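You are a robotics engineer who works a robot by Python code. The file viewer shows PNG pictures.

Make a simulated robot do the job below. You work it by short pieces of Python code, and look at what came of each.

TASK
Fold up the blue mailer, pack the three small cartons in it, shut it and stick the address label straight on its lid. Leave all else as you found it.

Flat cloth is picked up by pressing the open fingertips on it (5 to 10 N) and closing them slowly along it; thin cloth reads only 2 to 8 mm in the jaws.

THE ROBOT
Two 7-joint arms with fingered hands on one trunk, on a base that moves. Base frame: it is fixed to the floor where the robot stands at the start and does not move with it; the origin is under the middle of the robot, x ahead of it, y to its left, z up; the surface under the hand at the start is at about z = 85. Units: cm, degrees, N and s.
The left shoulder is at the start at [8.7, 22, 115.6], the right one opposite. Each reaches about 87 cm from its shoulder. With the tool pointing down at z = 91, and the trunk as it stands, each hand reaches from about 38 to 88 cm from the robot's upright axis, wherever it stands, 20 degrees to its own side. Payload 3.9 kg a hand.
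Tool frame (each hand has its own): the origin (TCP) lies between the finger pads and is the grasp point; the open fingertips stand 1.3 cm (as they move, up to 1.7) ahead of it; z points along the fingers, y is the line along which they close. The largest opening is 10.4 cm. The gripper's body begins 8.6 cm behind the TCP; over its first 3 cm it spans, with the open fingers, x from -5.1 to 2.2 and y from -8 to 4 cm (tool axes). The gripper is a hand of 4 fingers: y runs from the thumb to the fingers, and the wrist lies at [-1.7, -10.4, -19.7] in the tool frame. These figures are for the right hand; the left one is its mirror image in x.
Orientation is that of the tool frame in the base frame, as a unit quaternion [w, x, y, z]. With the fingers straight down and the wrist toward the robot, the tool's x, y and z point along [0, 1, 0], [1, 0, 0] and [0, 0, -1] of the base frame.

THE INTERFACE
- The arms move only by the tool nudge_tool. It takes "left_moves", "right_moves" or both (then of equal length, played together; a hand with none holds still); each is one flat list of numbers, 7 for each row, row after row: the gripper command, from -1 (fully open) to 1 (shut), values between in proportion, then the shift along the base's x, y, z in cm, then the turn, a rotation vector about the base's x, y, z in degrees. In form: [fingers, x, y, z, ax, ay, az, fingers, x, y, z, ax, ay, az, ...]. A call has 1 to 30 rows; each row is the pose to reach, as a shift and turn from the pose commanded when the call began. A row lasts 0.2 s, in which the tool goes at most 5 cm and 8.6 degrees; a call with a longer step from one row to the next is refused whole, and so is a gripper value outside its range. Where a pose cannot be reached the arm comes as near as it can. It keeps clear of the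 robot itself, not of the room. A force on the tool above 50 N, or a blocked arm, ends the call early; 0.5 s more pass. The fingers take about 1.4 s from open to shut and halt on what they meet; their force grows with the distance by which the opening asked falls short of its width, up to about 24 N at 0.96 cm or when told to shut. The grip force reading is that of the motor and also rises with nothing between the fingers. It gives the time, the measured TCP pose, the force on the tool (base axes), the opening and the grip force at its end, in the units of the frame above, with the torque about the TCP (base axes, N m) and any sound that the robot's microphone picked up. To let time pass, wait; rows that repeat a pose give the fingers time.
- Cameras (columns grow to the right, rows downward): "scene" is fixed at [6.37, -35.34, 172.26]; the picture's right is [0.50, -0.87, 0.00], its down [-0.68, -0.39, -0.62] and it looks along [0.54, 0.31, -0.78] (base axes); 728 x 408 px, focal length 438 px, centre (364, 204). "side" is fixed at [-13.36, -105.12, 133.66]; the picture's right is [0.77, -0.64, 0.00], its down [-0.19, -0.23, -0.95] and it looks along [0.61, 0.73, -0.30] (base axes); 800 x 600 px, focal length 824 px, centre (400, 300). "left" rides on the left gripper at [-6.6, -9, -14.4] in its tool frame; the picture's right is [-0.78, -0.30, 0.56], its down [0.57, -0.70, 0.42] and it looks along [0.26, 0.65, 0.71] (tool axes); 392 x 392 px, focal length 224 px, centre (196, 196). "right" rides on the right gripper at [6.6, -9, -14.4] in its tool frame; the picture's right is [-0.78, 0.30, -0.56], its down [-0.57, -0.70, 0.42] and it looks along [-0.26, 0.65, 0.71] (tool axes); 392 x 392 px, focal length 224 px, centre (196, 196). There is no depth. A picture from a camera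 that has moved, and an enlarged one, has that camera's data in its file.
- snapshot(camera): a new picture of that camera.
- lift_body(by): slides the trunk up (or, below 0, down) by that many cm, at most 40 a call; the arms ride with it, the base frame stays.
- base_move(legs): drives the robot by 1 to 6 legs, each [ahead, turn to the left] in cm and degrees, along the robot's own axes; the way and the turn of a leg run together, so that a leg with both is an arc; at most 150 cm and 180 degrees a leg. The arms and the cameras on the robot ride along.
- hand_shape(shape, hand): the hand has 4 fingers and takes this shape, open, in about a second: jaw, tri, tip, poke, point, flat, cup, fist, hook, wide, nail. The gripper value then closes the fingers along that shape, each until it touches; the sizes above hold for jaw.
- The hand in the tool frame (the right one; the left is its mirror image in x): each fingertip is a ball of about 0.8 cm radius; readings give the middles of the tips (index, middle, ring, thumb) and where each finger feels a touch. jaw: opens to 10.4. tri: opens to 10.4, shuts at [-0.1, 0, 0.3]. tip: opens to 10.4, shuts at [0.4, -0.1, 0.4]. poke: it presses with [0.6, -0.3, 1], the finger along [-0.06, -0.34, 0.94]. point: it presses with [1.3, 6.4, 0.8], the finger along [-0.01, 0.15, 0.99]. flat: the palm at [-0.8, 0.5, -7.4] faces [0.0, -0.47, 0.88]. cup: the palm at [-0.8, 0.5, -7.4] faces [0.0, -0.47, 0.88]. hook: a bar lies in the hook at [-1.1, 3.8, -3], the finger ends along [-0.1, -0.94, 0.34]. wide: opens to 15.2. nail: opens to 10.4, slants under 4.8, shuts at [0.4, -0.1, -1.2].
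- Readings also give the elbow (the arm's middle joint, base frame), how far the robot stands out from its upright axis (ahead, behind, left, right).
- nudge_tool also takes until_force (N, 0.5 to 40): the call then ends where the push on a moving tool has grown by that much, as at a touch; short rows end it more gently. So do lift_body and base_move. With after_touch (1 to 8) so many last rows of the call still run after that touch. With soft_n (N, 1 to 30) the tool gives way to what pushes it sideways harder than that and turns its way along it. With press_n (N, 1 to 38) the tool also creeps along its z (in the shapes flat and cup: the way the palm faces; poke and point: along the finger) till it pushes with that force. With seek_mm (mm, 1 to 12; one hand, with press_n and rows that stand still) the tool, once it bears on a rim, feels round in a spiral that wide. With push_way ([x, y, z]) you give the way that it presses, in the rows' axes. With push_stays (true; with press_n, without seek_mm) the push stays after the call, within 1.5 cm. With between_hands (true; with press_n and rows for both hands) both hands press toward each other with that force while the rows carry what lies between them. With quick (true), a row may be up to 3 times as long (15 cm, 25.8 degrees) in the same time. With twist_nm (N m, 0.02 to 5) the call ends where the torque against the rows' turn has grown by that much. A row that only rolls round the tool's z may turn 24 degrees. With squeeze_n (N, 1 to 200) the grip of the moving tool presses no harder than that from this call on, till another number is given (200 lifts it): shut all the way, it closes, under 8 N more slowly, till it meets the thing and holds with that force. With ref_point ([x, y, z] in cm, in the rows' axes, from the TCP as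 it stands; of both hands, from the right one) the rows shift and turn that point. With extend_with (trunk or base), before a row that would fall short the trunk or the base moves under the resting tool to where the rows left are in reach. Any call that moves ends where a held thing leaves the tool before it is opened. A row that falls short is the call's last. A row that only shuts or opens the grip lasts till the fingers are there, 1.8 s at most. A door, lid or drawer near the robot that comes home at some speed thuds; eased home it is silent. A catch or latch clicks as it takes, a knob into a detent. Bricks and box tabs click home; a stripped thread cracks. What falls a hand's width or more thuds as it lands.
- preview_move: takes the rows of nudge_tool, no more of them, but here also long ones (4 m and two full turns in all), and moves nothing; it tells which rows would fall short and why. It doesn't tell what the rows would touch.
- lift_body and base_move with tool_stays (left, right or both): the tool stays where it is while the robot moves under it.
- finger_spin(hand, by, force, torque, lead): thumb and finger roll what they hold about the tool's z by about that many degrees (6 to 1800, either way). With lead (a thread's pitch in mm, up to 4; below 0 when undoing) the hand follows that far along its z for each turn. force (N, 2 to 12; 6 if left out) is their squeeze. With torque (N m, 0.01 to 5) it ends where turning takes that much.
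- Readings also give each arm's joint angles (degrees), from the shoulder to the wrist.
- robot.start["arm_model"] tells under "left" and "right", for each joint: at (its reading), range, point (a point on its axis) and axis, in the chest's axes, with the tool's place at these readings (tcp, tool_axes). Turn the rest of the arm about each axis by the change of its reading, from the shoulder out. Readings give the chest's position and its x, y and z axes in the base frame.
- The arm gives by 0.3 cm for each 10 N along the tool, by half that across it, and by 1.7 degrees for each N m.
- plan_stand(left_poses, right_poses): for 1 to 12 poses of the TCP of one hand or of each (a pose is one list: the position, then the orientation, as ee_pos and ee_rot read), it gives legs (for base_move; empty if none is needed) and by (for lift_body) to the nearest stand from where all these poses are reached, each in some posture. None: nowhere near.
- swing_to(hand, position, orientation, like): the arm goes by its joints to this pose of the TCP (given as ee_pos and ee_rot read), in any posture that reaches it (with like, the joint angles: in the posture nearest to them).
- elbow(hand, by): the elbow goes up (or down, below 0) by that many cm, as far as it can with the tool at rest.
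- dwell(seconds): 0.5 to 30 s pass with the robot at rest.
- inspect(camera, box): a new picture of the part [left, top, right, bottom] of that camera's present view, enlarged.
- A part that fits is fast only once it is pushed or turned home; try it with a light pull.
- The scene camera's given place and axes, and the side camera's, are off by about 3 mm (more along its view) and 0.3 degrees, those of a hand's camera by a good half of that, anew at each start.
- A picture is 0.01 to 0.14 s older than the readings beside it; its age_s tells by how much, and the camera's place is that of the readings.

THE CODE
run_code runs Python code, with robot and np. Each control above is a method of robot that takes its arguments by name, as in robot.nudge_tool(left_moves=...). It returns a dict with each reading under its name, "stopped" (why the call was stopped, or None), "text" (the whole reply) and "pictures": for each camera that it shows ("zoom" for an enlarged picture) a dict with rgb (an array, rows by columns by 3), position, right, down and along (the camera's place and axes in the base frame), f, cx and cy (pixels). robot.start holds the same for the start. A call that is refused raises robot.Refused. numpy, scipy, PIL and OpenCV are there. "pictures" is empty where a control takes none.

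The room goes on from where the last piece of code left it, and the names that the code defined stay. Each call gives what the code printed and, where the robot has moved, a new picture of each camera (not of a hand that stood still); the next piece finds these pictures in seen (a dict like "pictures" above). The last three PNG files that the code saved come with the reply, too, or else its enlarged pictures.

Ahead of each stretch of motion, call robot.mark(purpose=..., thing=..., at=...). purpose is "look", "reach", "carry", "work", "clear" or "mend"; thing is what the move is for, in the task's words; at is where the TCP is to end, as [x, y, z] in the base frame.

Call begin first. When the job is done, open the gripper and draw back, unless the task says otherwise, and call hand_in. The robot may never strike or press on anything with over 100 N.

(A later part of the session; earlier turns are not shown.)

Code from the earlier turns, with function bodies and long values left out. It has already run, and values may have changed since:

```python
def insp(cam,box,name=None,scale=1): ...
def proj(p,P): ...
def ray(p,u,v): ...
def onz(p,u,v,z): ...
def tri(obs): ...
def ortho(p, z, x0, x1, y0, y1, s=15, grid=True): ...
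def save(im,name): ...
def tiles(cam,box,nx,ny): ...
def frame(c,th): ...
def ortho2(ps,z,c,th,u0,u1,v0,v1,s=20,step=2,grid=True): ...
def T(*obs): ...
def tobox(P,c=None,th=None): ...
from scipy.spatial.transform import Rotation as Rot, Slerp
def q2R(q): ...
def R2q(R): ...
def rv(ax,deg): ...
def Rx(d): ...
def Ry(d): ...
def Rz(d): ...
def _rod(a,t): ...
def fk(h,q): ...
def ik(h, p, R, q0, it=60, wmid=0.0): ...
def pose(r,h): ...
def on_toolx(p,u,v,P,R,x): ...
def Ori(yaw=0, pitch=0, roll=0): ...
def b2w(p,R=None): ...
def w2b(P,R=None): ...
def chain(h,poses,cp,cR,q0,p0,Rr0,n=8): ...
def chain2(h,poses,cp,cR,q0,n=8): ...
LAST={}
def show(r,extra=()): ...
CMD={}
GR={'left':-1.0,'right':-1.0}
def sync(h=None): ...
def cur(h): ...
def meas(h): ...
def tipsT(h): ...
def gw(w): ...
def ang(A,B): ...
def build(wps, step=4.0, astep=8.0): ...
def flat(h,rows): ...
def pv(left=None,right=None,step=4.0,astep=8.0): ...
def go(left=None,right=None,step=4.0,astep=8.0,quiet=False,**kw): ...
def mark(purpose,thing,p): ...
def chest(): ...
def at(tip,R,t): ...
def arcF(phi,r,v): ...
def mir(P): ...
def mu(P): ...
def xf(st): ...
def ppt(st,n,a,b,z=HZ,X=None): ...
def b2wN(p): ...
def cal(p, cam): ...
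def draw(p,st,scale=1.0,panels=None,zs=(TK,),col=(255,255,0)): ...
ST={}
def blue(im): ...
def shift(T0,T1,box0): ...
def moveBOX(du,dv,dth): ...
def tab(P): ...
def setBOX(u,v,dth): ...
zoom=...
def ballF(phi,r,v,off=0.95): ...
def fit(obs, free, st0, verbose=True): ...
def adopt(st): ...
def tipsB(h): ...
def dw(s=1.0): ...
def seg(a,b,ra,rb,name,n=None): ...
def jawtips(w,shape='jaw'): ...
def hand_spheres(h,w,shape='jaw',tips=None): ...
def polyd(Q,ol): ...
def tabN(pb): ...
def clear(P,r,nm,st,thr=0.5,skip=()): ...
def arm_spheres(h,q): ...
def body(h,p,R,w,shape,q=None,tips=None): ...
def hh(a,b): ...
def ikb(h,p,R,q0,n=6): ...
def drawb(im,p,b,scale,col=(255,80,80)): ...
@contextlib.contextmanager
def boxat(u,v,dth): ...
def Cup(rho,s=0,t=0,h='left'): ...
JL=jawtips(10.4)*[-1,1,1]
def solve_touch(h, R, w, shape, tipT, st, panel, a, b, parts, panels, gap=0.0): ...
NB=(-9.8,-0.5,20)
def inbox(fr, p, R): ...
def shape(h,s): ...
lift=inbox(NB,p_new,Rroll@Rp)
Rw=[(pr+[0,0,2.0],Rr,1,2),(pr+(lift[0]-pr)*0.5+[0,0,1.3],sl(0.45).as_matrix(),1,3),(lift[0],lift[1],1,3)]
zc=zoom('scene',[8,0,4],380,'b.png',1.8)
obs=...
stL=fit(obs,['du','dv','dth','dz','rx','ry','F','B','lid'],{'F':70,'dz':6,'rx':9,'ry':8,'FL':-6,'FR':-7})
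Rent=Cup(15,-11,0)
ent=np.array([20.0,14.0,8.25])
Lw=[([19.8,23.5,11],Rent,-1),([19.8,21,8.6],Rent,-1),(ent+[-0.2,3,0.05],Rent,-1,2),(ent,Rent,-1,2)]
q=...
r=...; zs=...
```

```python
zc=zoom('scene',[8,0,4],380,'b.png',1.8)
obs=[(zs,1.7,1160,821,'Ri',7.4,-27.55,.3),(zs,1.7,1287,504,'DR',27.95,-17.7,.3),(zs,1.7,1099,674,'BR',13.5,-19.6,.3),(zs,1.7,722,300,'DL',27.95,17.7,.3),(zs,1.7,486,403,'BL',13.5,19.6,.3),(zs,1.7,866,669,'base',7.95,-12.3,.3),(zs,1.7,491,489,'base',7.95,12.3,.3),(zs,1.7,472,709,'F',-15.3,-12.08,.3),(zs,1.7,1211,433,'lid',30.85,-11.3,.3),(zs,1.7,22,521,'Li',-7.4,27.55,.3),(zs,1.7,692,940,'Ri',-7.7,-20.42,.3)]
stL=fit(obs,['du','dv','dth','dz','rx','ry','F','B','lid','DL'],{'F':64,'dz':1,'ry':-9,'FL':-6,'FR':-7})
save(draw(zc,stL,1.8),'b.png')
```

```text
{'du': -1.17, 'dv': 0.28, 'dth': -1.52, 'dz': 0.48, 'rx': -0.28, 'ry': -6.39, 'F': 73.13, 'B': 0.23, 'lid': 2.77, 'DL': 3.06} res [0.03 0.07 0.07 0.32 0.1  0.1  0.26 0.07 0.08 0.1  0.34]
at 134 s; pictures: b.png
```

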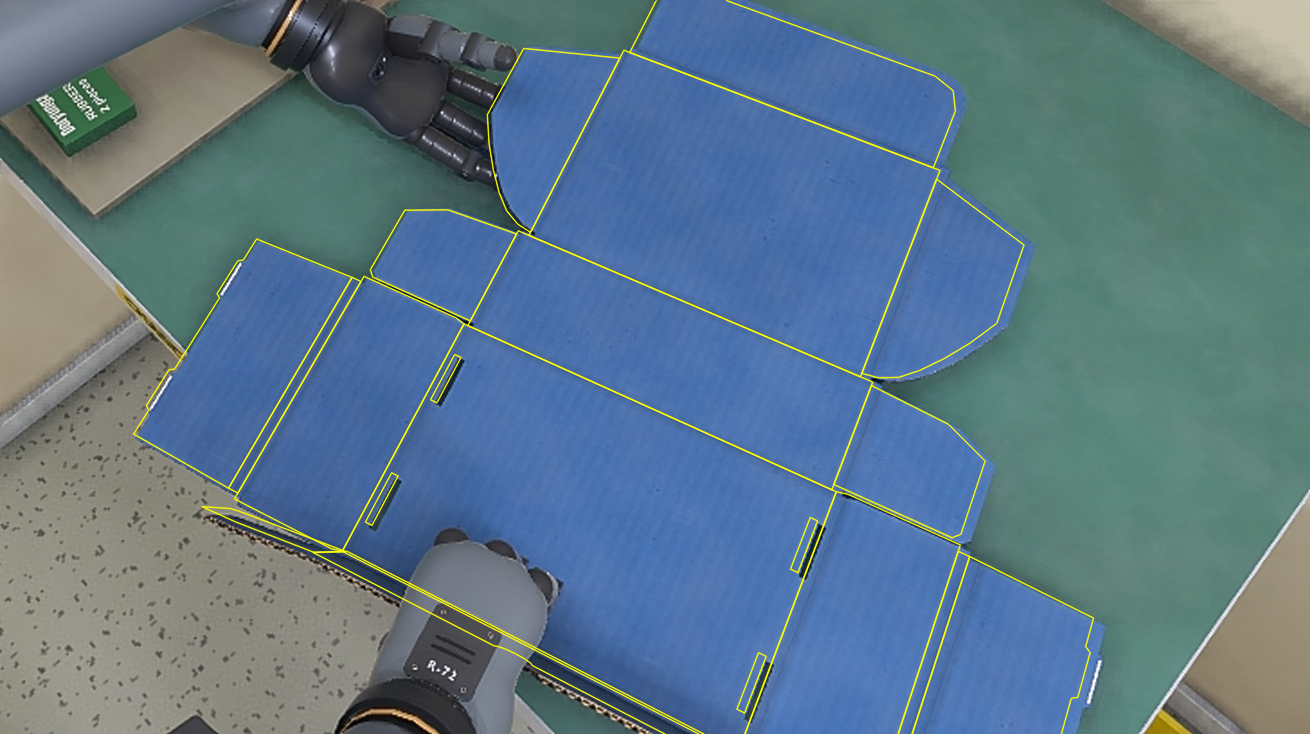

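```python
moveBOX(-1.3,0.1,-1.5)
ST.clear();ST.update({'F':65,'FL':-6,'FR':-7})
sync('left')
pr,Rr=cur('right')
R00=Ori(0,0.5);g62=gw(6.2)
mark('work','blue mailer',[-2,3,1.2])
Rw=[(pr+[0,0,0.2],Rr,gw(2.5),1),(pr+[-0.3,0,2.2],Ori(0,12),gw(3.5),2),([-7.3,3,8.9],Ori(0,6),gw(4.5),2),([-3,3,8.3],R00,g62,2),([-2,3,3.2],R00,g62,2),([-2,3,1.7],R00,g62,2)]
r=pv(right=Rw)
if 'every row' in r['text']:
    r=go(right=Rw,squeeze_n=200)
    PRE={}
    def press(h,N,n=6,dz=0.3,**kw):
        p,R=cur(h);PRE[h]=(CMD[h][0].copy(),CMD[h][1].copy(),N)
        r=go(**{h:[(p-[0,0,dz],R,None,1),(p-[0,0,dz],R,None,n)]},press_n=N,push_stays=True,**kw)
        P=pose(LAST,h)[0];CMD[h]=(np.array([PRE[h][0][0],PRE[h][0][1],P[2]-0.06*N]),PRE[h][1])
        return r
    r=press('right',24,8)
    zs=zoom('side',[8,0,4],430,'a.png',1.7);zc=zoom('scene',[8,0,4],380,'b.png',1.8)
```

```text
11 rows: every row is in reach
t 137.3 stopped: None
left p [21.   14.3   8.09] F [ 0.5  0.9 -1.4] w 9.29 g 0.1 q [ 41  34 -22  56 104 -58  90]
    tips [[23.5, 12.98, 3.53], [21.56, 12.79, 2.11], [19.18, 13.08, 1.44], [19.42, 15.27, 13.86]]
right p [-1.96  3.2   2.04] F [-0.3  0.1  5.3] w 6.48 g 4.3 q [ 42  41 -66 109  22 -65  62]
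    tips [[1.82, 4.25, 1.71], [1.74, 2.1, 1.69], [1.67, -0.03, 2.1], [-6.12, 3.07, 1.67]]
  > left_touch : [[-1.18, 4.58, 0.65], None, None, None]
  > right_touch : [[1.41, 4.02, 1.21], [-1.22, 3.72, 1.25], None, [0.25, -3.22, -5.11]]
  > right joints allow a turn about the tool's z of : [80.0, -210.0]
ended early/short in chunk 0
t 139.1 stopped: stopped in row 5 (right hand): the held thing left the tool; the commanded pose is now the measured one
left p [21.   14.33  8.08] F [ 1.9 -0.6 -1.9] w 9.24 g 0.1 q [ 41  34 -22  55 104 -58  89]
    tips [[23.37, 12.99, 3.57], [21.58, 12.82, 2.11], [19.2, 13.1, 1.43], [19.41, 15.3, 13.85]]
right p [-1.71  3.37  1.78] F [-2.8 -0.4  7. ] w 6.27 g 0.1 q [ 41  41 -66 109  18 -63  63]
    tips [[2.42, 4.52, 1.56], [2.18, 2.3, 1.53], [2.14, 0.01, 2.0], [-5.57, 3.33, 1.37]]
  > left_mean force : [0.23, 0.14, -3.3]
  > left_touch : [[-1.04, 4.53, 0.62], None, None, None]
  > right_mean force : [-1.7, -0.35, 14.97]
  > right_touch : [[1.41, 4.41, 1.35], [-1.38, 3.85, 1.19], None, None]
  > right joints allow a turn about the tool's z of : [90.0, -210.0]
  > stopped in row 5 (right hand) : the held thing left the tool; the commanded pose is now the measured one
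at 142 s; pictures: scene, right, side, a.png, b.png
```

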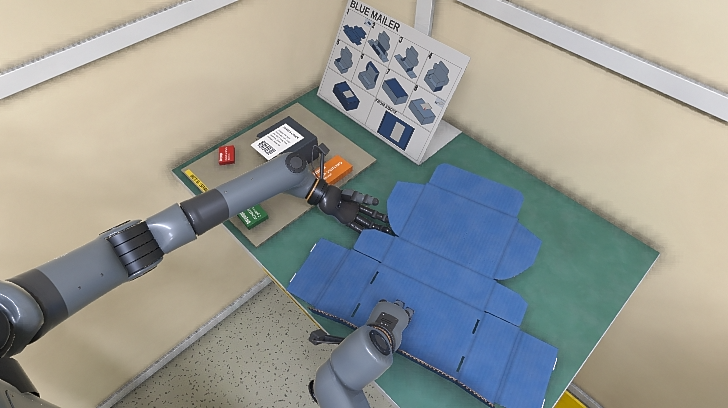

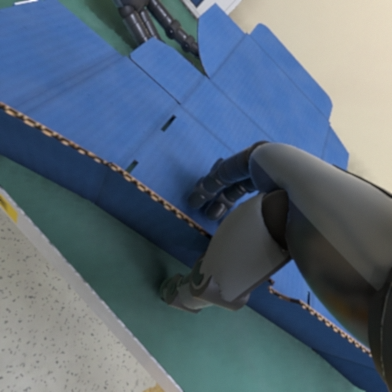

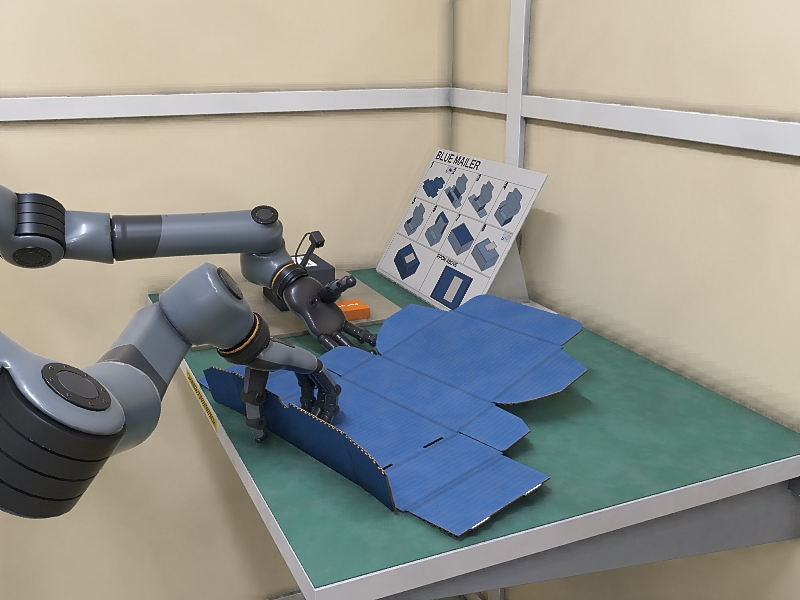

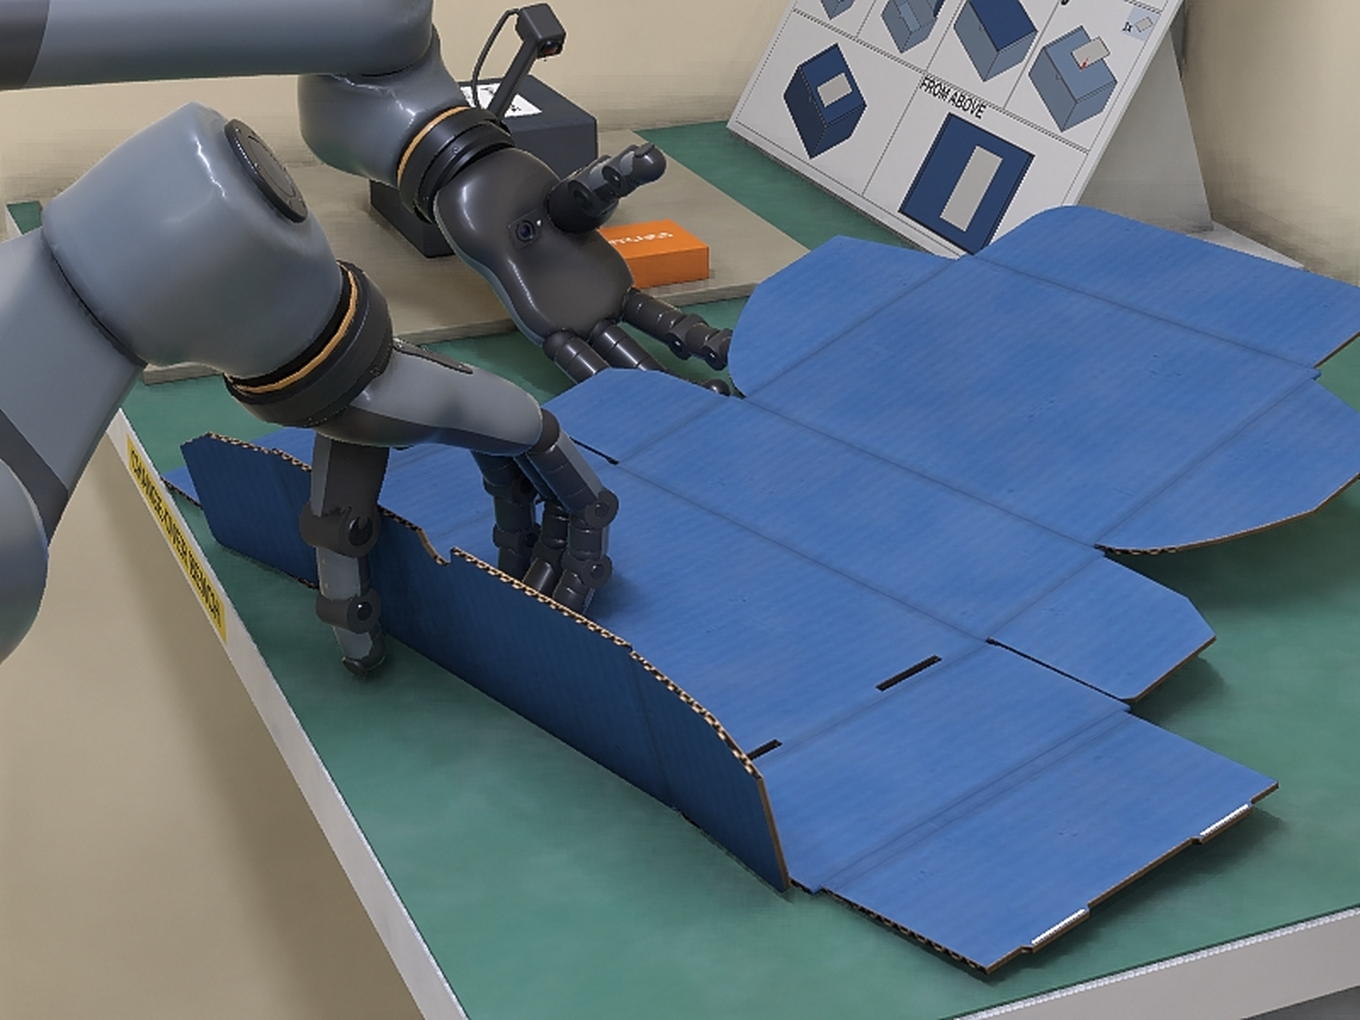

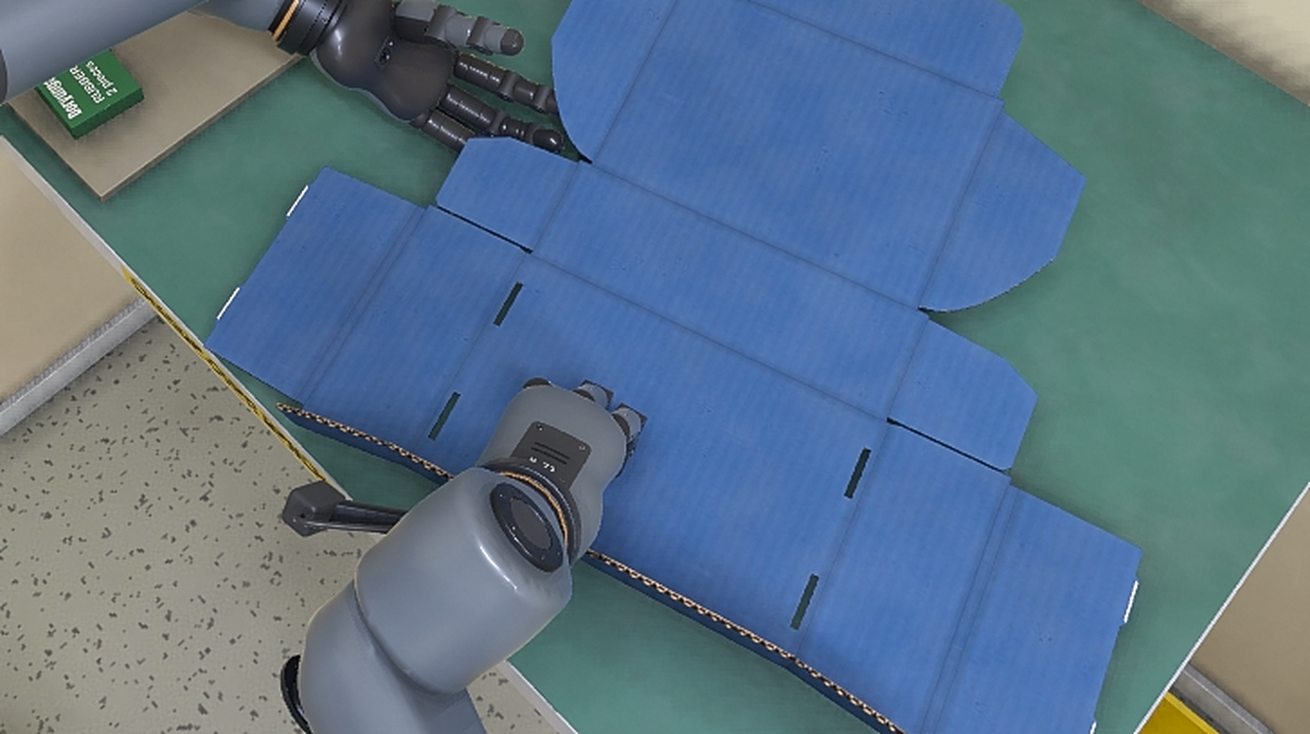

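```python
obs=[(zs,1.7,1278,783,'Ri',7.4,-27.55,.3),(zs,1.7,987,968,'Ri',-7.4,-27.55,.3),(zs,1.7,1215,636,'BR',13.5,-19.6,.3),(zs,1.7,835,236,'DL',27.95,17.7,.3),(zs,1.7,610,368,'BL',13.5,19.6,.3),(zs,1.7,986,640,'base',7.95,-12.3,.3),(zs,1.7,616,461,'base',7.95,12.3,.3),(zs,1.7,632,645,'F',-15.3,-12.08,.3),(zs,1.7,1318,373,'lid',30.85,-11.3,.3),(zs,1.7,161,477,'Li',-7.4,27.55,.3),(zs,1.7,968,255,'lid',30.85,11.3,.3),
(zc,1.8,1140,550,'Ri',7.4,-27.55,.3),(zc,1.8,206,347,'Li',-7.4,27.55,.3),(zc,1.8,325,166,'Li',7.4,27.55,.3),(zc,1.8,1085,178,'DR',27.95,-17.7,.3),(zc,1.8,467,139,'BL',13.5,19.6,.3),(zc,1.8,1036,390,'BR',13.5,-19.6,.3),(zc,1.8,888,420,'base',7.95,-12.3,.3),(zc,1.8,531,250,'base',7.95,12.3,.3),(zc,1.8,1002,100,'lid',30.85,-11.3,.3),(zc,1.8,553,38,'DL',22.15,17.7,.3)]
stL=fit(obs,['du','dv','dth','dz','rx','ry','F','B','lid','DL'],{'F':70,'du':6,'dz':1,'ry':-5,'FL':-6,'FR':-7})
print(np.round(tipsB('left'),2),np.round(tipsB('right'),2))
print(clear(*body('left',*meas('left'),10.4,'jaw',None,tipsT('left')),stL,1.0),clear(*body('right',*meas('right'),6.2,'jaw',None,tipsT('right')),stL,1.0))
```

```text
{'du': 5.03, 'dv': -0.93, 'dth': -1.72, 'dz': 0.55, 'rx': -0.32, 'ry': -5.0, 'F': 79.4, 'B': 6.98, 'lid': 2.87, 'DL': 9.79} res [0.16 0.25 0.21 0.36 0.09 0.12 0.13 0.18 0.26 0.01 0.05 0.17 0.17 0.02
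 0.09 0.12 0.15 0.04 0.31 0.06 0.21]
[[23.37 12.99  3.57]
 [21.58 12.82  2.11]
 [19.2  13.1   1.43]
 [19.41 15.3  13.85]] [[ 2.42  4.52  1.56]
 [ 2.18  2.3   1.53]
 [ 2.14  0.01  2.  ]
 [-5.57  3.33  1.37]]
{('middle3', 'BL'): 0.6, ('middle1', 'BL'): 0.8, ('ring1', 'BL'): -0.5, ('ring3', 'BL'): 0.1, ('ring2', 'BL'): 0.1, ('middle2', 'BL'): 0.5, ('middle3', 'DL'): 0.6, ('index2', 'DL'): 0.3, ('index3', 'DL'): -0.4, ('ring3', 'table'): 0.4, ('ring1', 'table'): 0.4, ('ring2', 'table'): 0.4} {('middle3', 'base'): 0.1, ('ring3', 'base'): 0.6, ('index3', 'base'): 0.2, ('thumb2', 'F'): 0.6, ('thumb1', 'F'): -0.0, ('middle3', 'table'): 0.7, ('index3', 'table'): 0.8, ('thumb3', 'table'): 0.6}
at 142 s; pictures: none, as the robot has not moved
```

```python
sync()
pr,Rr=cur('right')
pf=ppt(stL,'F',-7.95-2.0,4.2)
print(np.round(pf,2))
R1=Ori(-1.7,6);R2=Ori(0,6)
pf[2]=2.3
p2=np.array([-8.35,4.3,2.3])
mark('mend','blue mailer',p2)
r=go(right=[(pr+[-0.5,0,0.5],Ori(-1,3),gw(4.5),1),(pf,R1,gw(1.5),2),(pf,R1,1,1),(p2,R2,1,5),(p2,R2,gw(6.2),1)],squeeze_n=12)
zs=zoom('side',[8,0,4],430);save(draw(zs,{'F':70,'ry':-6.5,'dz':0.9,'lid':3,'DL':3},1.7),'a.png')
zc=zoom('scene',[8,0,4],380);save(draw(zc,{'F':70,'ry':-6.5,'dz':0.9,'lid':3,'DL':3},1.8),'b.png')
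```

```text
[-3.31  3.53  1.91]
t 148.0 stopped: None
left p [20.84 14.36  8.14] F [-0.1  0.9 -0.8] w 9.27 g 0.1 q [ 41  34 -22  56 104 -58  89]
    tips [[23.14, 13.02, 3.82], [21.41, 12.84, 2.17], [19.03, 13.12, 1.49], [19.26, 15.34, 13.91]]
right p [-8.36  4.26  1.93] F [-0.3  0.4 -0.8] w 6.19 g 0.1 q [ 33  46 -69 122   8 -67  68]
    tips [[-4.57, 5.24, 1.84], [-4.57, 3.17, 1.83], [-4.49, 0.9, 2.25], [-12.34, 4.19, 1.34]]
  > left_touch : [[-1.16, 4.35, 0.57], None, None, None]
  > right joints allow a turn about the tool's z of : [70.0, -240.0]
at 151 s; pictures: scene, right, side, a.png, b.png
```

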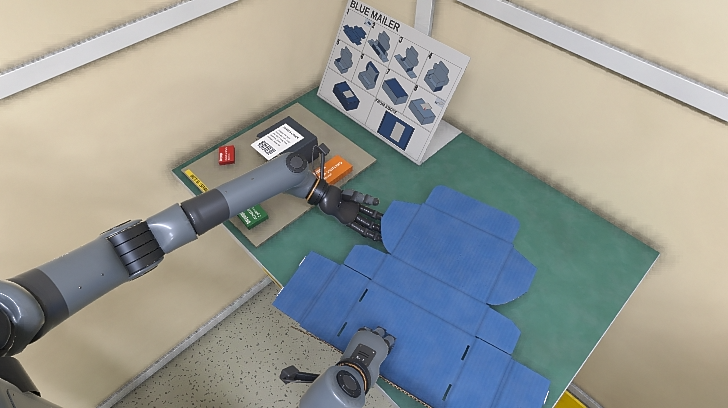

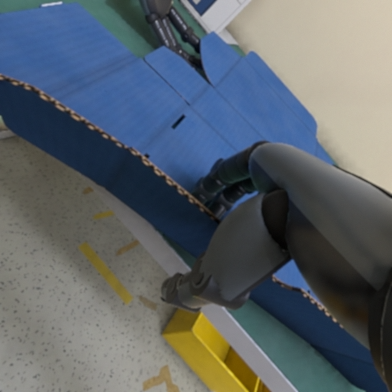

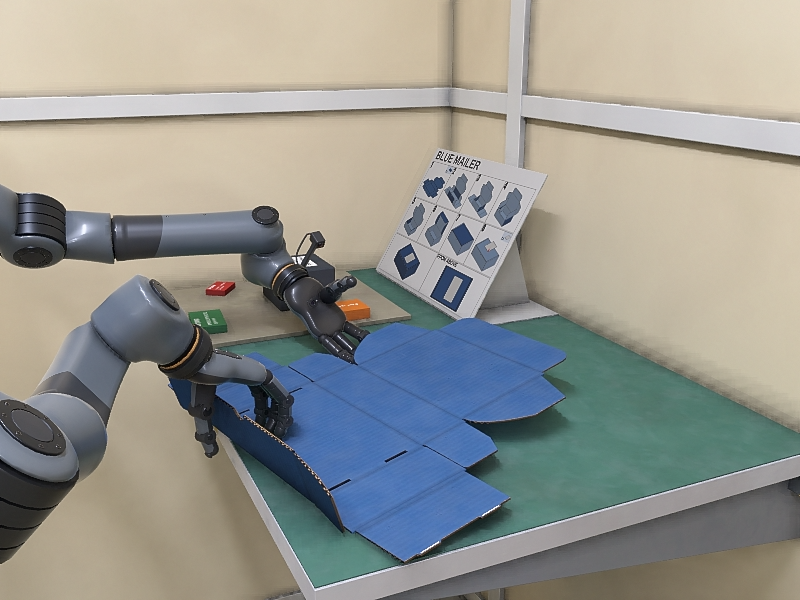

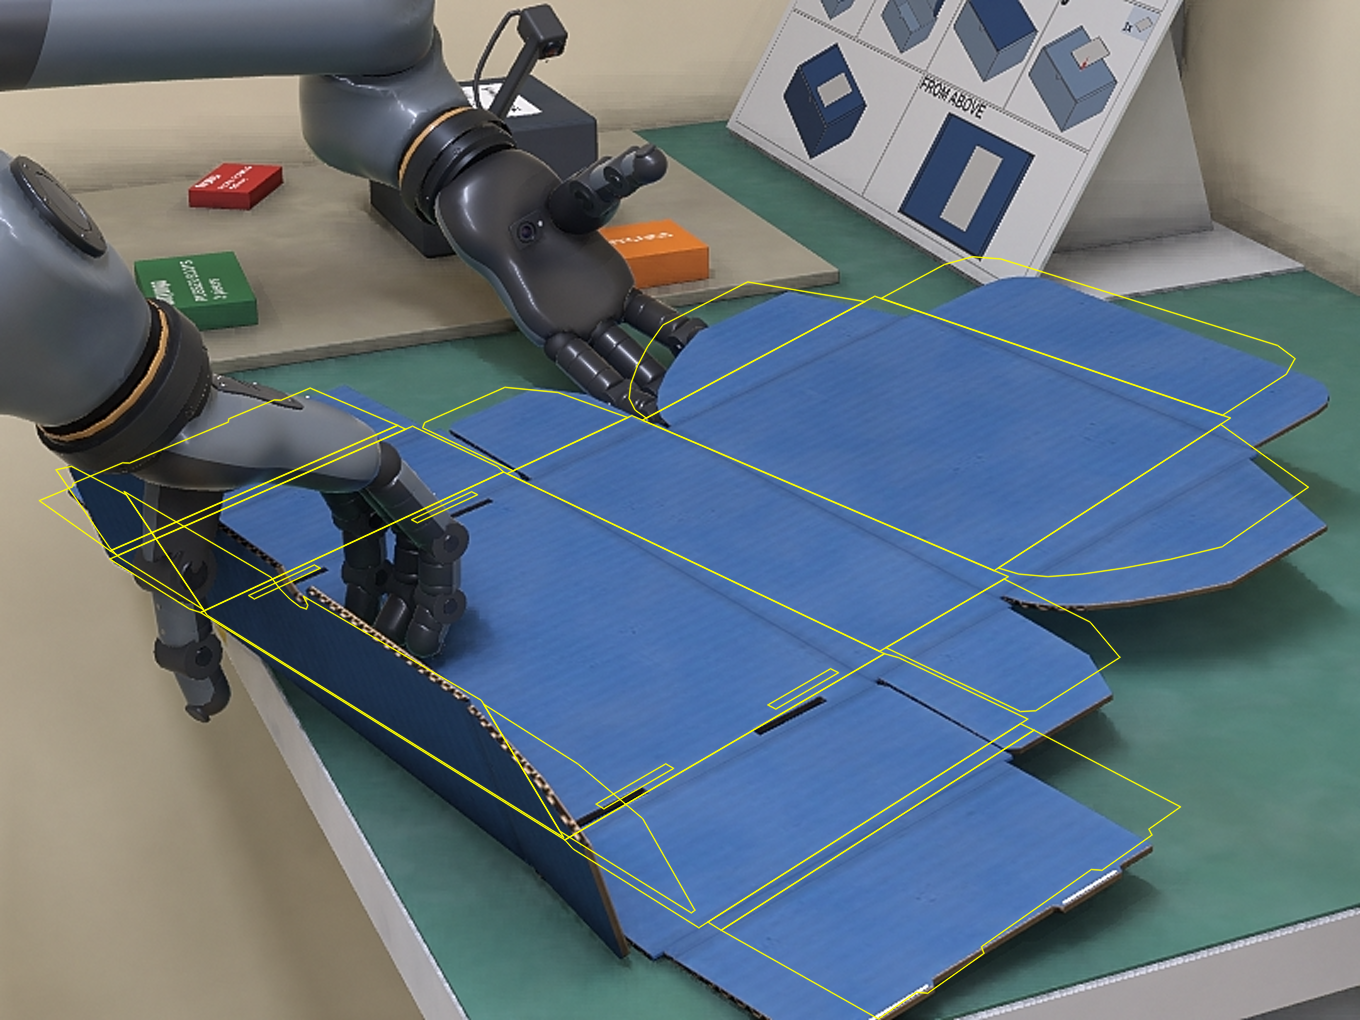

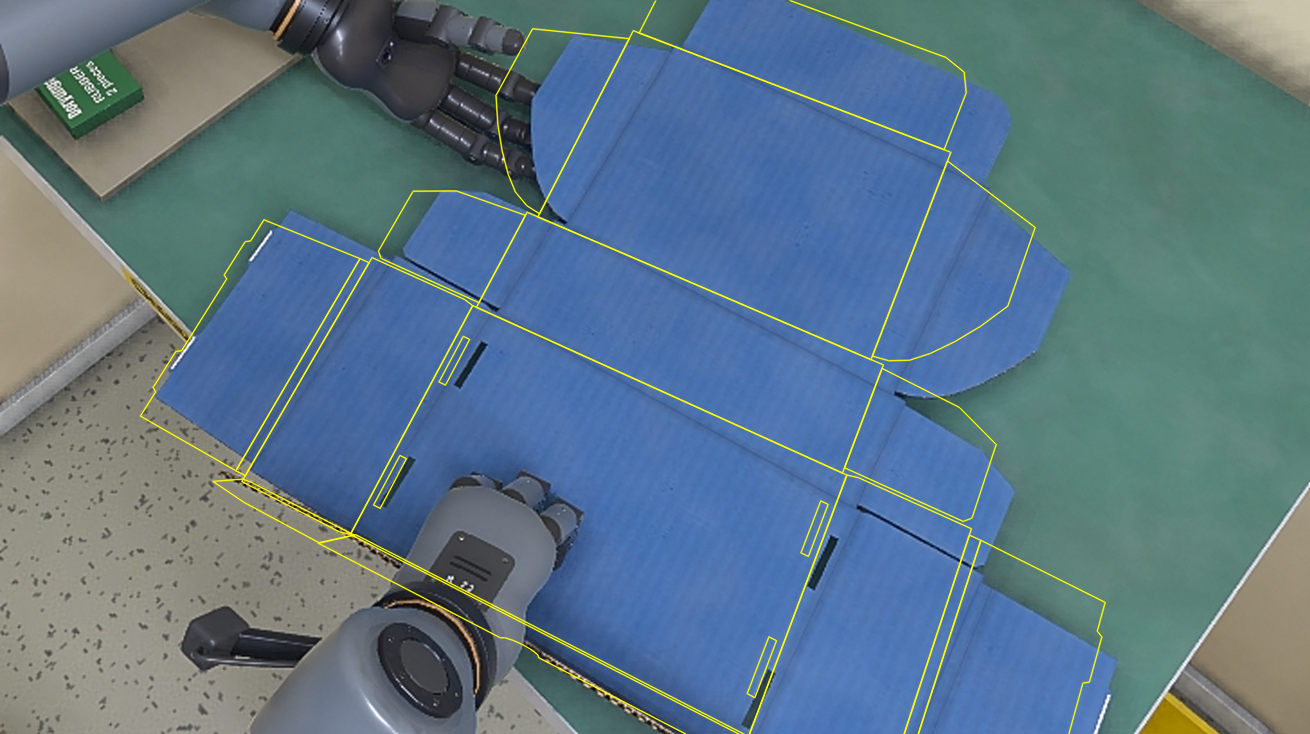

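```python
obs=[(zs,1.7,1152,847,'Ri',7.4,-27.55,.3),(zs,1.7,1326,524,'DR',27.95,-17.7,.3),(zs,1.7,1112,695,'BR',13.5,-19.6,.3),(zs,1.7,789,291,'DL',27.95,17.7,.3),(zs,1.7,877,681,'base',7.95,-12.3,.3),(zs,1.7,530,479,'base',7.95,12.3,.3),(zs,1.7,1255,452,'lid',30.85,-11.3,.3),(zs,1.7,345,385,'Li',7.4,27.55,.3),(zs,1.7,462,692,'F',-15.3,-12.08,.3),(zs,1.7,665,954,'Ri',-7.7,-20.42,.3),
(zc,1.8,1117,659,'Ri',7.4,-27.55,.3),(zc,1.8,156,396,'Li',-7.4,27.55,.3),(zc,1.8,289,211,'Li',7.4,27.55,.3),(zc,1.8,1070,272,'DR',27.95,-17.7,.3),(zc,1.8,443,192,'BL',13.5,19.6,.3),(zc,1.8,1014,489,'BR',13.5,-19.6,.3),(zc,1.8,857,507,'base',7.95,-12.3,.3),(zc,1.8,499,309,'base',7.95,12.3,.3),(zc,1.8,570,39,'DL',27.95,17.7,.3),(zc,1.8,534,99,'DL',22.15,17.7,.3)]
stL=fit(obs,['du','dv','dth','dz','rx','ry','F','B','lid','DL'],{'F':70,'dz':1,'ry':-5,'FL':-6,'FR':-7})
adopt(stL)
def check(st,left=None,right=None,thr=0.4,every=1,shapes={},skip=(),step=4.0,astep=8.0,sts=None):
    wps={h:w for h,w in(('left',left),('right',right)) if w};rows=build(wps,step,astep);n=len(next(iter(rows.values())))
    q={h:np.array(LAST[h+'_joint angles']) for h in('left','right')};prev={h:(*cur(h),GR[h]) for h in q}
    for i in range(n):
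      for sub in(0.5,1.0):
        bs={};msg=[]
        for h in q:
            if h in rows:
                a=(*w2b(rows[h][i][0],rows[h][i][1]),rows[h][i][2]);p0=prev[h]
                p=p0[0]+(a[0]-p0[0])*sub;R=Slerp([0,1],Rot.from_matrix([p0[1],a[1]]))(sub).as_matrix();g=p0[2]+(a[2]-p0[2])*sub
                if sub==1.0: prev[h]=a
                q[h],ep,er=ikb(h,p,R,q[h])
                if ep>0.3: msg.append((h,'IK',round(ep,1)))
            else: p,R=meas(h);g=GR[h]
            sh=shapes.get(h,LAST[h+'_shape']);W_=15.2 if sh=='wide' else 10.4
            tp=tipsT(h) if (sh==LAST[h+'_shape'] and (sh not in('jaw','wide') or h not in rows)) else None
            bs[h]=body(h,p,R,W_*(1-g)/2,sh,q[h],tp)
            if h in rows:
                c=clear(*bs[h],st,thr,skip)
                if c: msg.append((h,np.round(p,1).tolist(),c))
        d=hh(bs['left'],bs['right'])
        if d[0]<2: msg.append(('hands',d))
        if msg and (i%every==0 or i==n-1): print(i+sub,*msg)
    print('end q',{h:np.round(q[h]).astype(int).tolist() for h in rows})
sync('right');pr,Rr=cur('right');print(np.round(pr,2))
R00=Ori(0,-2)
Rw=[(pr+[-1.4,0,4],Ori(3,6),g62,2),([-9.5,3.2,9.8],Ori(2,4),g62,2),([-5,3,10],Ori(1,1),g62,1),([-2,3,8],R00,g62,1),([-1.8,3,2.6],R00,g62,3)]
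check(ST,right=Rw,thr=0.8)
```

```text
{'du': -0.73, 'dv': -0.65, 'dth': -4.35, 'dz': 1.02, 'rx': 0.16, 'ry': -6.05, 'F': 77.39, 'B': -0.78, 'lid': 3.94, 'DL': 4.93} res [0.08 0.2  0.09 0.18 0.18 0.26 0.26 0.13 0.01 0.13 0.14 0.1  0.14 0.06
 0.12 0.06 0.08 0.41 0.23 0.26]
box in table frame [-11.54  -1.7 ] 14.2 robot in box frame [-54.8  18.6  37.6]
[-7.98  4.32  1.93]
9.5 ('right', [-1.8, 3.0, 3.5], {('middle3', 'base'): 0.6, ('index3', 'base'): 0.7})
10.0 ('right', [-1.8, 3.0, 2.6], {('middle3', 'base'): -0.3, ('ring3', 'base'): 0.1, ('index3', 'base'): -0.2})
end q {'right': [43, 40, -65, 109, 24, -71, 64]}
at 151 s; pictures: none, as the robot has not moved
```

```python
mark('work','blue mailer',[-1.8,3,1.2])
r=pv(right=Rw)
if 'every row' in r['text']:
    r=go(right=Rw+[([-1.8,3,1.9],Ori(0,0.5),g62,2)],squeeze_n=200,quiet=True);print(r['stopped'])
    r=press('right',24,8,dz=0.5)
    zs=zoom('side',[8,0,4],430,'a.png',1.7);zc=zoom('scene',[8,0,4],380,'b.png',1.8)
```

```text
10 rows: every row is in reach
None
t 158.2 stopped: None
left p [20.3  16.69  8.33] F [ 0.3 -1.1 -2.2] w 9.37 g 0.0 q [ 41  34 -22  56 104 -58  89]
    tips [[22.77, 15.54, 4.07], [21.0, 15.23, 2.35], [18.6, 15.33, 1.68], [18.64, 17.54, 14.1]]
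right p [-1.65  3.15  1.53] F [-1.3 -1.6 24.7] w 6.12 g 0.0 q [ 41  40 -66 108  19 -68  64]
    tips [[2.12, 4.13, 1.15], [2.25, 2.02, 1.17], [2.23, -0.2, 1.56], [-5.69, 3.18, 1.21]]
  > left_mean force : [-0.01, -0.11, -2.2]
  > left_touch : [[-1.06, 4.44, 0.71], None, None, None]
  > right_mean force : [0.3, -1.62, 22.44]
  > right_still pressing with : 24
  > right_touch : [None, [-0.98, 3.88, 1.33], None, [0.42, -4.61, 1.15]]
  > right joints allow a turn about the tool's z of : [80.0, -220.0]
at 161 s; pictures: scene, right, side, a.png, b.png
```

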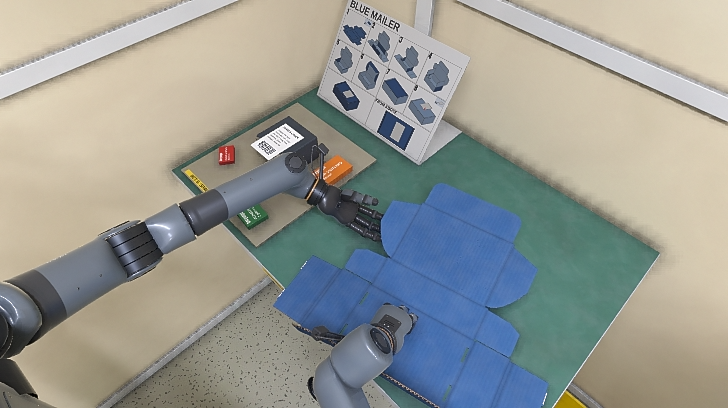

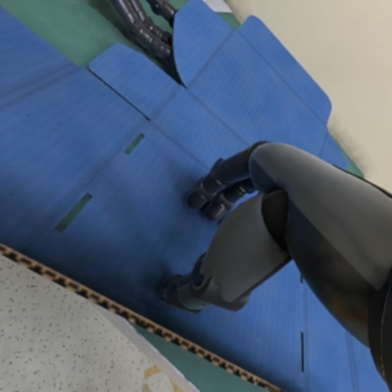

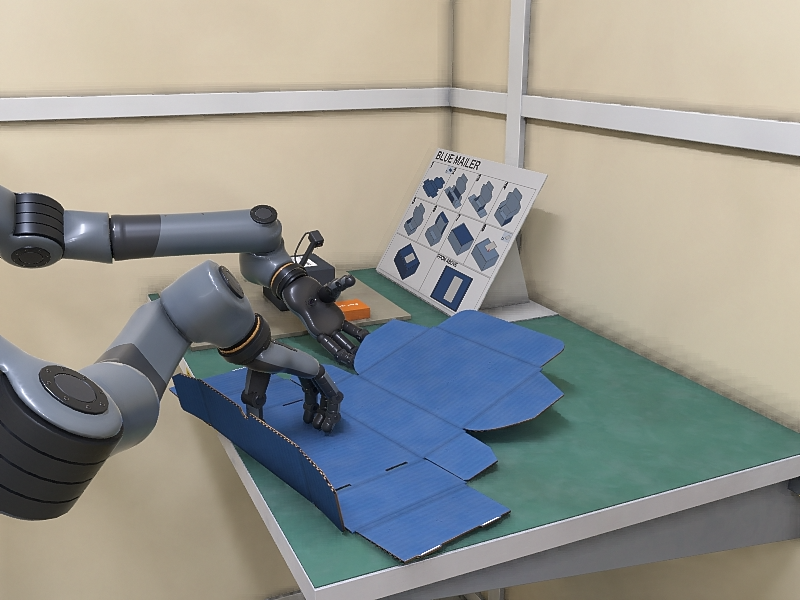

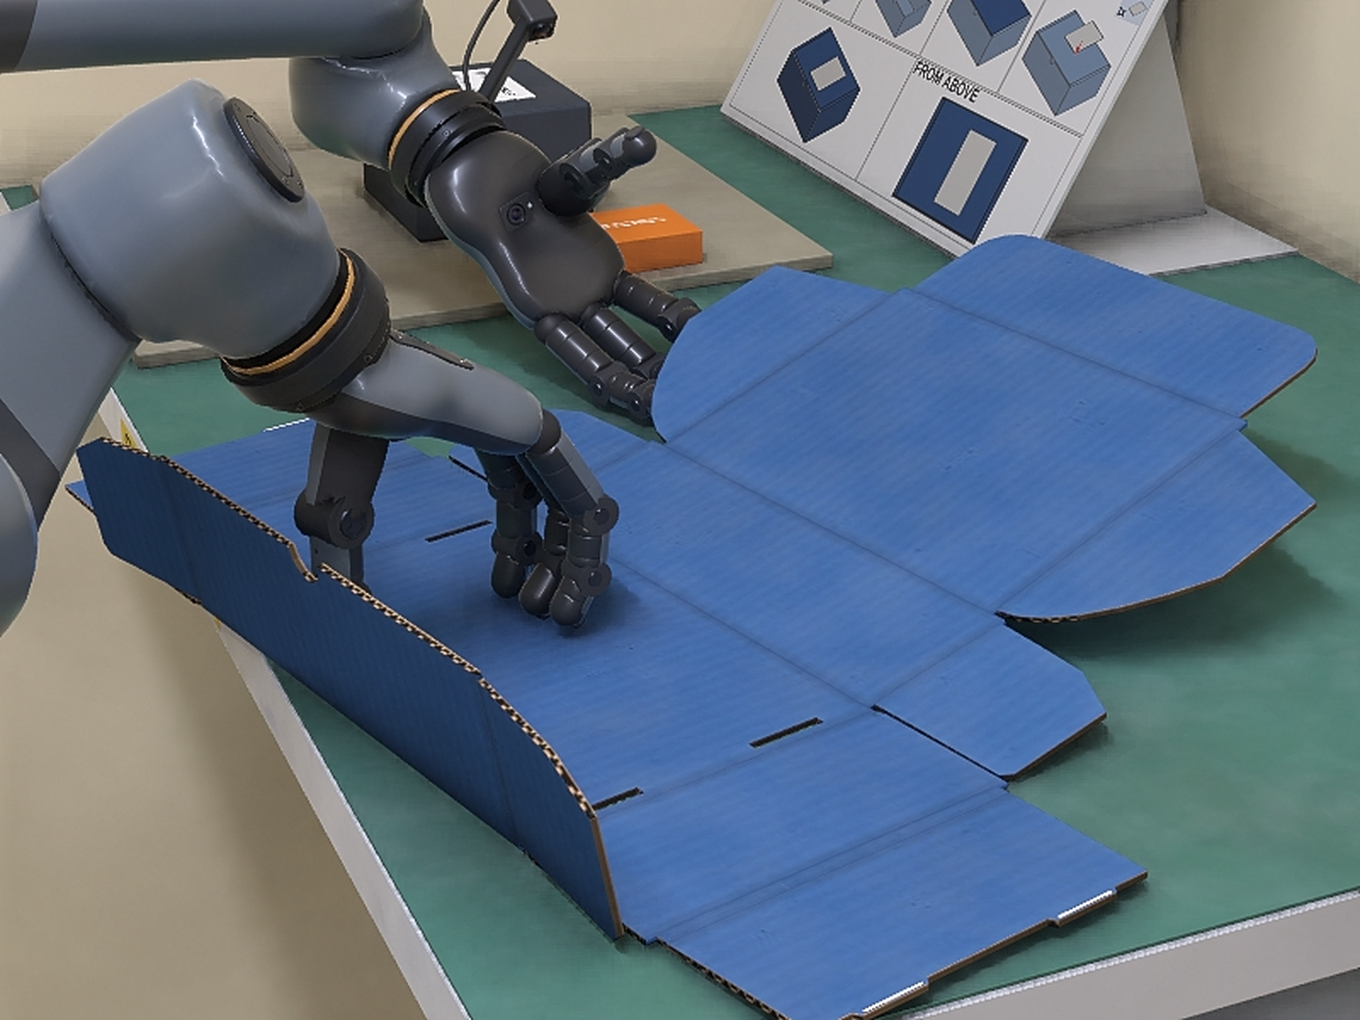

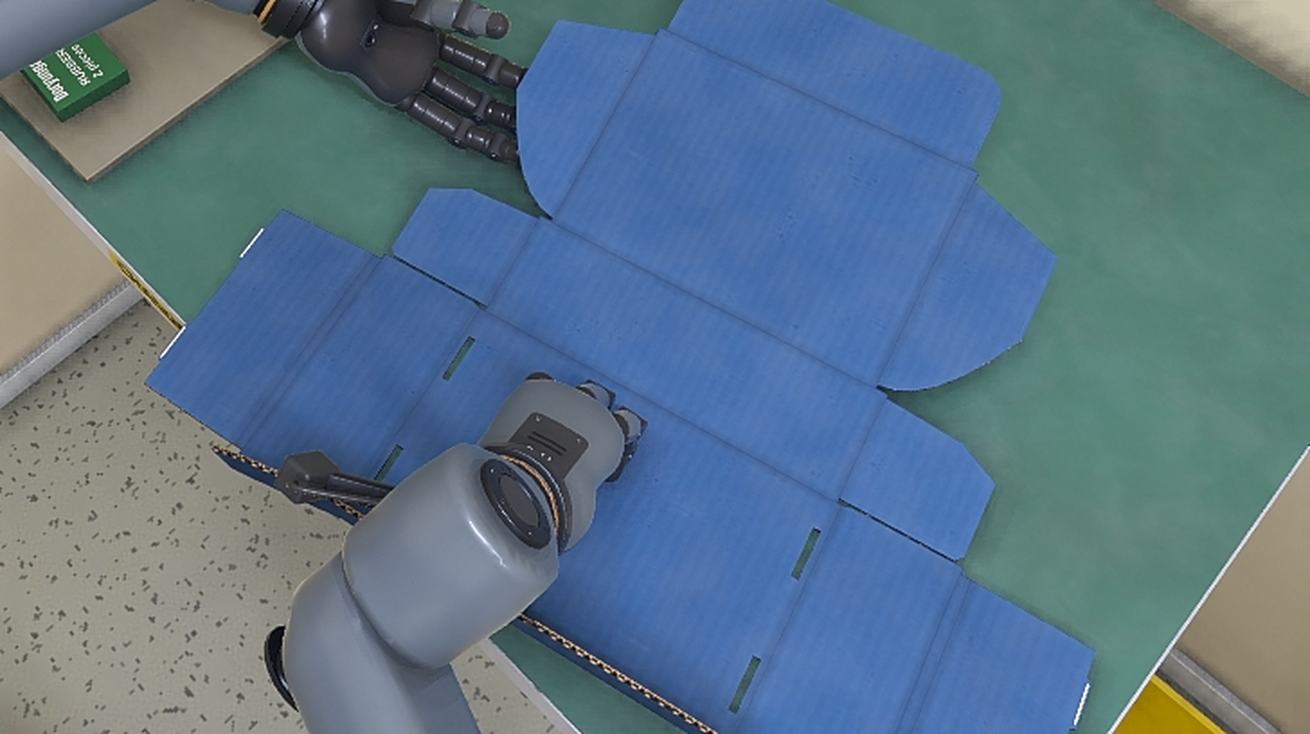

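```python
obs=[(zs,1.7,1147,873,'Ri',7.4,-27.55,.3),(zs,1.7,1315,501,'DR',27.95,-17.7,.3),(zs,1.7,1106,714,'BR',13.5,-19.6,.3),(zs,1.7,769,266,'DL',27.95,17.7,.3),(zs,1.7,873,707,'base',7.95,-12.3,.3),(zs,1.7,1246,422,'lid',30.85,-11.3,.3),(zs,1.7,66,485,'Li',-7.4,27.55,.3),(zs,1.7,481,670,'F',-15.3,-12.08,.3),(zs,1.7,660,938,'Ri',-7.7,-20.42,.3),(zs,1.7,597,814,'FR',-13.5,-19.6,.3),(zs,1.7,626,928,'FR',-8.7,-19.6,.3),(zs,1.7,166,456,'F',-15.3,12.08,.3),(zs,1.7,78,451,'FL',-13.5,19.6,0),(zs,1.7,325,565,'F',-15.3,-1.1,.3),
(zc,1.8,1096,651,'Ri',7.4,-27.55,.3),(zc,1.8,146,383,'Li',-7.4,27.55,.3),(zc,1.8,282,209,'Li',7.4,27.55,.3),(zc,1.8,1057,259,'DR',27.95,-17.7,.3),(zc,1.8,429,188,'BL',13.5,19.6,.3),(zc,1.8,995,482,'BR',13.5,-19.6,.3),(zc,1.8,838,499,'base',7.95,-12.3,.3),(zc,1.8,486,306,'base',7.95,12.3,.3),(zc,1.8,557,20,'DL',27.95,17.7,.3),(zc,1.8,520,84,'DL',22.15,17.7,.3),(zc,1.8,978,173,'lid',30.85,-11.3,.3),(zc,1.8,213,446,'FL',-13.5,19.6,.3)]
stL=fit(obs,['du','dv','dth','F','B','lid','DL','FR','FL'],{'F':80,'FL':-6,'FR':-7})
adopt(stL);print(np.round(tipsB('left'),2),np.round(tipsB('right'),2))
print(clear(*body('right',*meas('right'),6.2,'jaw',None,tipsT('right')),ST,1.5))
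```

```text
{'du': 0.04, 'dv': -0.15, 'dth': 0.02, 'F': 78.34, 'B': 9.02, 'lid': 8.49, 'DL': 9.61, 'FR': -5.88, 'FL': -6.83} res [0.22 0.26 0.15 0.51 0.1  0.18 0.26 0.08 0.27 0.06 0.08 0.28 0.37 0.27
 0.14 0.13 0.06 0.13 0.08 0.03 0.25 0.31 0.04 0.47 0.1  0.08]
box in table frame [-11.46  -1.83] 14.2 robot in box frame [-55.2  18.7  37.6]
[[22.73 15.69  4.07]
 [20.96 15.38  2.35]
 [18.56 15.48  1.68]
 [18.6  17.68 14.1 ]] [[ 2.08  4.29  1.15]
 [ 2.21  2.18  1.17]
 [ 2.19 -0.05  1.56]
 [-5.73  3.33  1.21]]
{('middle3', 'base'): 0.1, ('ring3', 'base'): 0.5, ('index3', 'base'): 0.1, ('thumb3', 'base'): 0.1, ('thumb2', 'F'): 1.2, ('thumb3', 'F'): 1.2, ('middle3', 'table'): 0.4, ('ring3', 'table'): 0.8, ('index3', 'table'): 0.4, ('thumb3', 'table'): 0.4}
at 161 s; pictures: none, as the robot has not moved
```

```python
sync('left')
q=np.array(LAST['left_joint angles']);br=body('right',*meas('right'),6.2,'jaw',np.array(LAST['right_joint angles']),tipsT('right'))
BP=[]
for phi,rho,s,t,bv in ((18,15,-13,0,14.2),(26,15,-15,2,13.4),(35,20,-16,5,13.0),(45,28,-17,9,12.8),(55,37,-18,13,12.7),(65,46,-18,16,12.7),(75,55,-18,19,12.7),(85,64,-18,21,12.7),(95,73,-18,23,12.7),(105,81,-18,25,12.7),(114,88,-18,26,12.7),(123,94,-18,27,12.7),(132,99,-18,28,12.7),(141,104,-18,28,12.7)):
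    st=dict(ST,B=phi,lid=6 if phi<100 else 4,DL=9 if phi<60 else 6);R=Cup(rho,s,t)
    p,off=solve_touch('left',R,10.4,'jaw',JL[2],st,'lid',17.8,bv,('ring','middle','index'),('lid','DL','BL','B'))
    q,ep,er=ikb('left',p,R,q);b=body('left',p,R,10.4,'jaw',q);BP.append((phi,p,R))
    print(phi,np.round(p,1),round(off,2),np.round(q).astype(int),round(ep,1),hh(b,br),clear(*b,st,0.35),{k:v for k,v in clear(*br,st,1.0).items() if k[1] in('B','lid','DL','T')})
```

```text
18 [19.5 15.5  9.1] 0.8 [ 47  30 -19  45 105 -67  81] 0.0 (16.2, 'ring3', 'index1') {} {}
26 [19.1 14.8 10.4] 0.8 [ 48  29 -18  44 106 -70  80] 0.0 (15.3, 'ring3', 'index1') {('ring3', 'DL'): 0.3} {}
35 [17.8 14.3 11.9] 0.8 [ 45  31 -18  51 106 -69  78] 0.0 (14.4, 'ring3', 'index1') {('ring3', 'DL'): 0.3} {}
45 [15.8 14.  13.5] 0.8 [ 41  33 -18  61 105 -68  74] 0.0 (13.5, 'ring3', 'index1') {('ring3', 'DL'): 0.2} {}
55 [13.4 13.8 14.7] 0.8 [ 37  35 -17  71 103 -66  69] 0.0 (12.6, 'ring3', 'index1') {('ring3', 'DL'): 0.2} {}
65 [10.8 13.6 15.4] 0.8 [ 32  38 -17  82 100 -63  65] 0.0 (11.7, 'ring3', 'index1') {('ring3', 'DL'): 0.1} {}
75 [ 8.2 13.5 15.7] 0.8 [ 27  40 -17  92  96 -59  62] 0.0 (10.8, 'ring3', 'index1') {('ring3', 'DL'): 0.1} {}
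85 [ 5.5 13.3 15.6] 0.8 [ 22  42 -18 101  90 -54  59] 0.0 (9.7, 'thumb3', 'camera') {('ring3', 'DL'): 0.1} {}
95 [ 2.9 13.2 15. ] 0.8 [ 17  43 -18 110  84 -48  55] 0.0 (6.9, 'thumb3', 'camera') {('ring3', 'DL'): 0.1} {}
105 [ 0.6 13.1 14. ] 0.8 [ 12  44 -20 116  77 -43  52] 0.0 (5.0, 'thumb3', 'camera') {('ring3', 'DL'): 0.1} {}
114 [-1.4 13.1 12.9] 0.8 [  7  44 -21 120  71 -39  49] 0.0 (4.1, 'thumb3', 'camera') {('ring3', 'DL'): 0.1} {('palm', 'lid'): 0.9}
123 [-3.2 13.  11.6] 0.8 [  2  44 -22 123  65 -34  45] 0.0 (4.4, 'thumb3', 'camera') {('ring3', 'DL'): 0.1} {('index2', 'B'): 0.5, ('middle1', 'B'): 0.2, ('ring1', 'B'): -0.1, ('ring2', 'B'): -0.0, ('index1', 'B'): 0.4, ('middle2', 'B'): 0.3, ('index2', 'lid'): 0.6, ('middle1', 'lid'): -0.6, ('flange', 'lid'): -0.1, ('ring1', 'lid'): -0.7, ('ring2', 'lid'): 0.1, ('index1', 'lid'): -0.7, ('middle2', 'lid'): 0.4, ('palm', 'lid'): -0.9, ('wrist', 'lid'): 0.3, ('flange', 'T'): 0.2, ('wrist', 'T'): -1.0}
132 [-4.7 13.  10.1] 0.8 [ -2  43 -24 125  59 -30  42] 0.0 (4.4, 'index3', 'palm') {('ring3', 'DL'): 0.1} {('index2', 'B'): -0.6, ('middle1', 'B'): -0.8, ('ring1', 'B'): -0.9, ('ring3', 'B'): 0.9, ('ring2', 'B'): -0.9, ('index1', 'B'): -0.6, ('middle2', 'B'): -0.8, ('index2', 'lid'): -0.5, ('middle1', 'lid'): -0.9, ('flange', 'lid'): -1.1, ('ring1', 'lid'): -0.8, ('thumb1', 'lid'): -0.2, ('ring2', 'lid'): -0.6, ('camera', 'lid'): 1.0, ('index1', 'lid'): -0.9, ('middle2', 'lid'): -0.5, ('bracket', 'lid'): -0.3, ('palm', 'lid'): -1.5, ('wrist', 'lid'): -1.6, ('flange', 'T'): -0.6, ('camera', 'T'): -0.4, ('fore', 'T'): 0.5, ('bracket', 'T'): 0.1, ('wrist', 'T'): -4.8}
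141 [-6.  13.   8.5] 0.8 [ -5  43 -26 125  57 -25  36] 0.0 (4.1, 'index3', 'palm') {('ring3', 'DL'): 0.1} {('middle3', 'B'): 0.3, ('index2', 'B'): -0.9, ('middle1', 'B'): -0.2, ('ring1', 'B'): 0.1, ('ring3', 'B'): -0.0, ('ring2', 'B'): -0.9, ('index1', 'B'): -0.4, ('middle2', 'B'): -0.8, ('index3', 'B'): 0.4, ('index2', 'lid'): -0.3, ('middle1', 'lid'): -0.1, ('flange', 'lid'): -1.1, ('ring1', 'lid'): 0.2, ('ring3', 'lid'): 1.0, ('thumb1', 'lid'): -1.4, ('ring2', 'lid'): -0.0, ('camera', 'lid'): 0.7, ('index1', 'lid'): -0.3, ('middle2', 'lid'): -0.1, ('palm', 'lid'): 0.0, ('wrist', 'lid'): 0.1, ('flange', 'T'): -1.1, ('camera', 'T'): -0.9, ('fore', 'T'): -3.8, ('bracket', 'T'): 0.8, ('wrist', 'T'): -3.8}
at 161 s; pictures: none, as the robot has not moved
```

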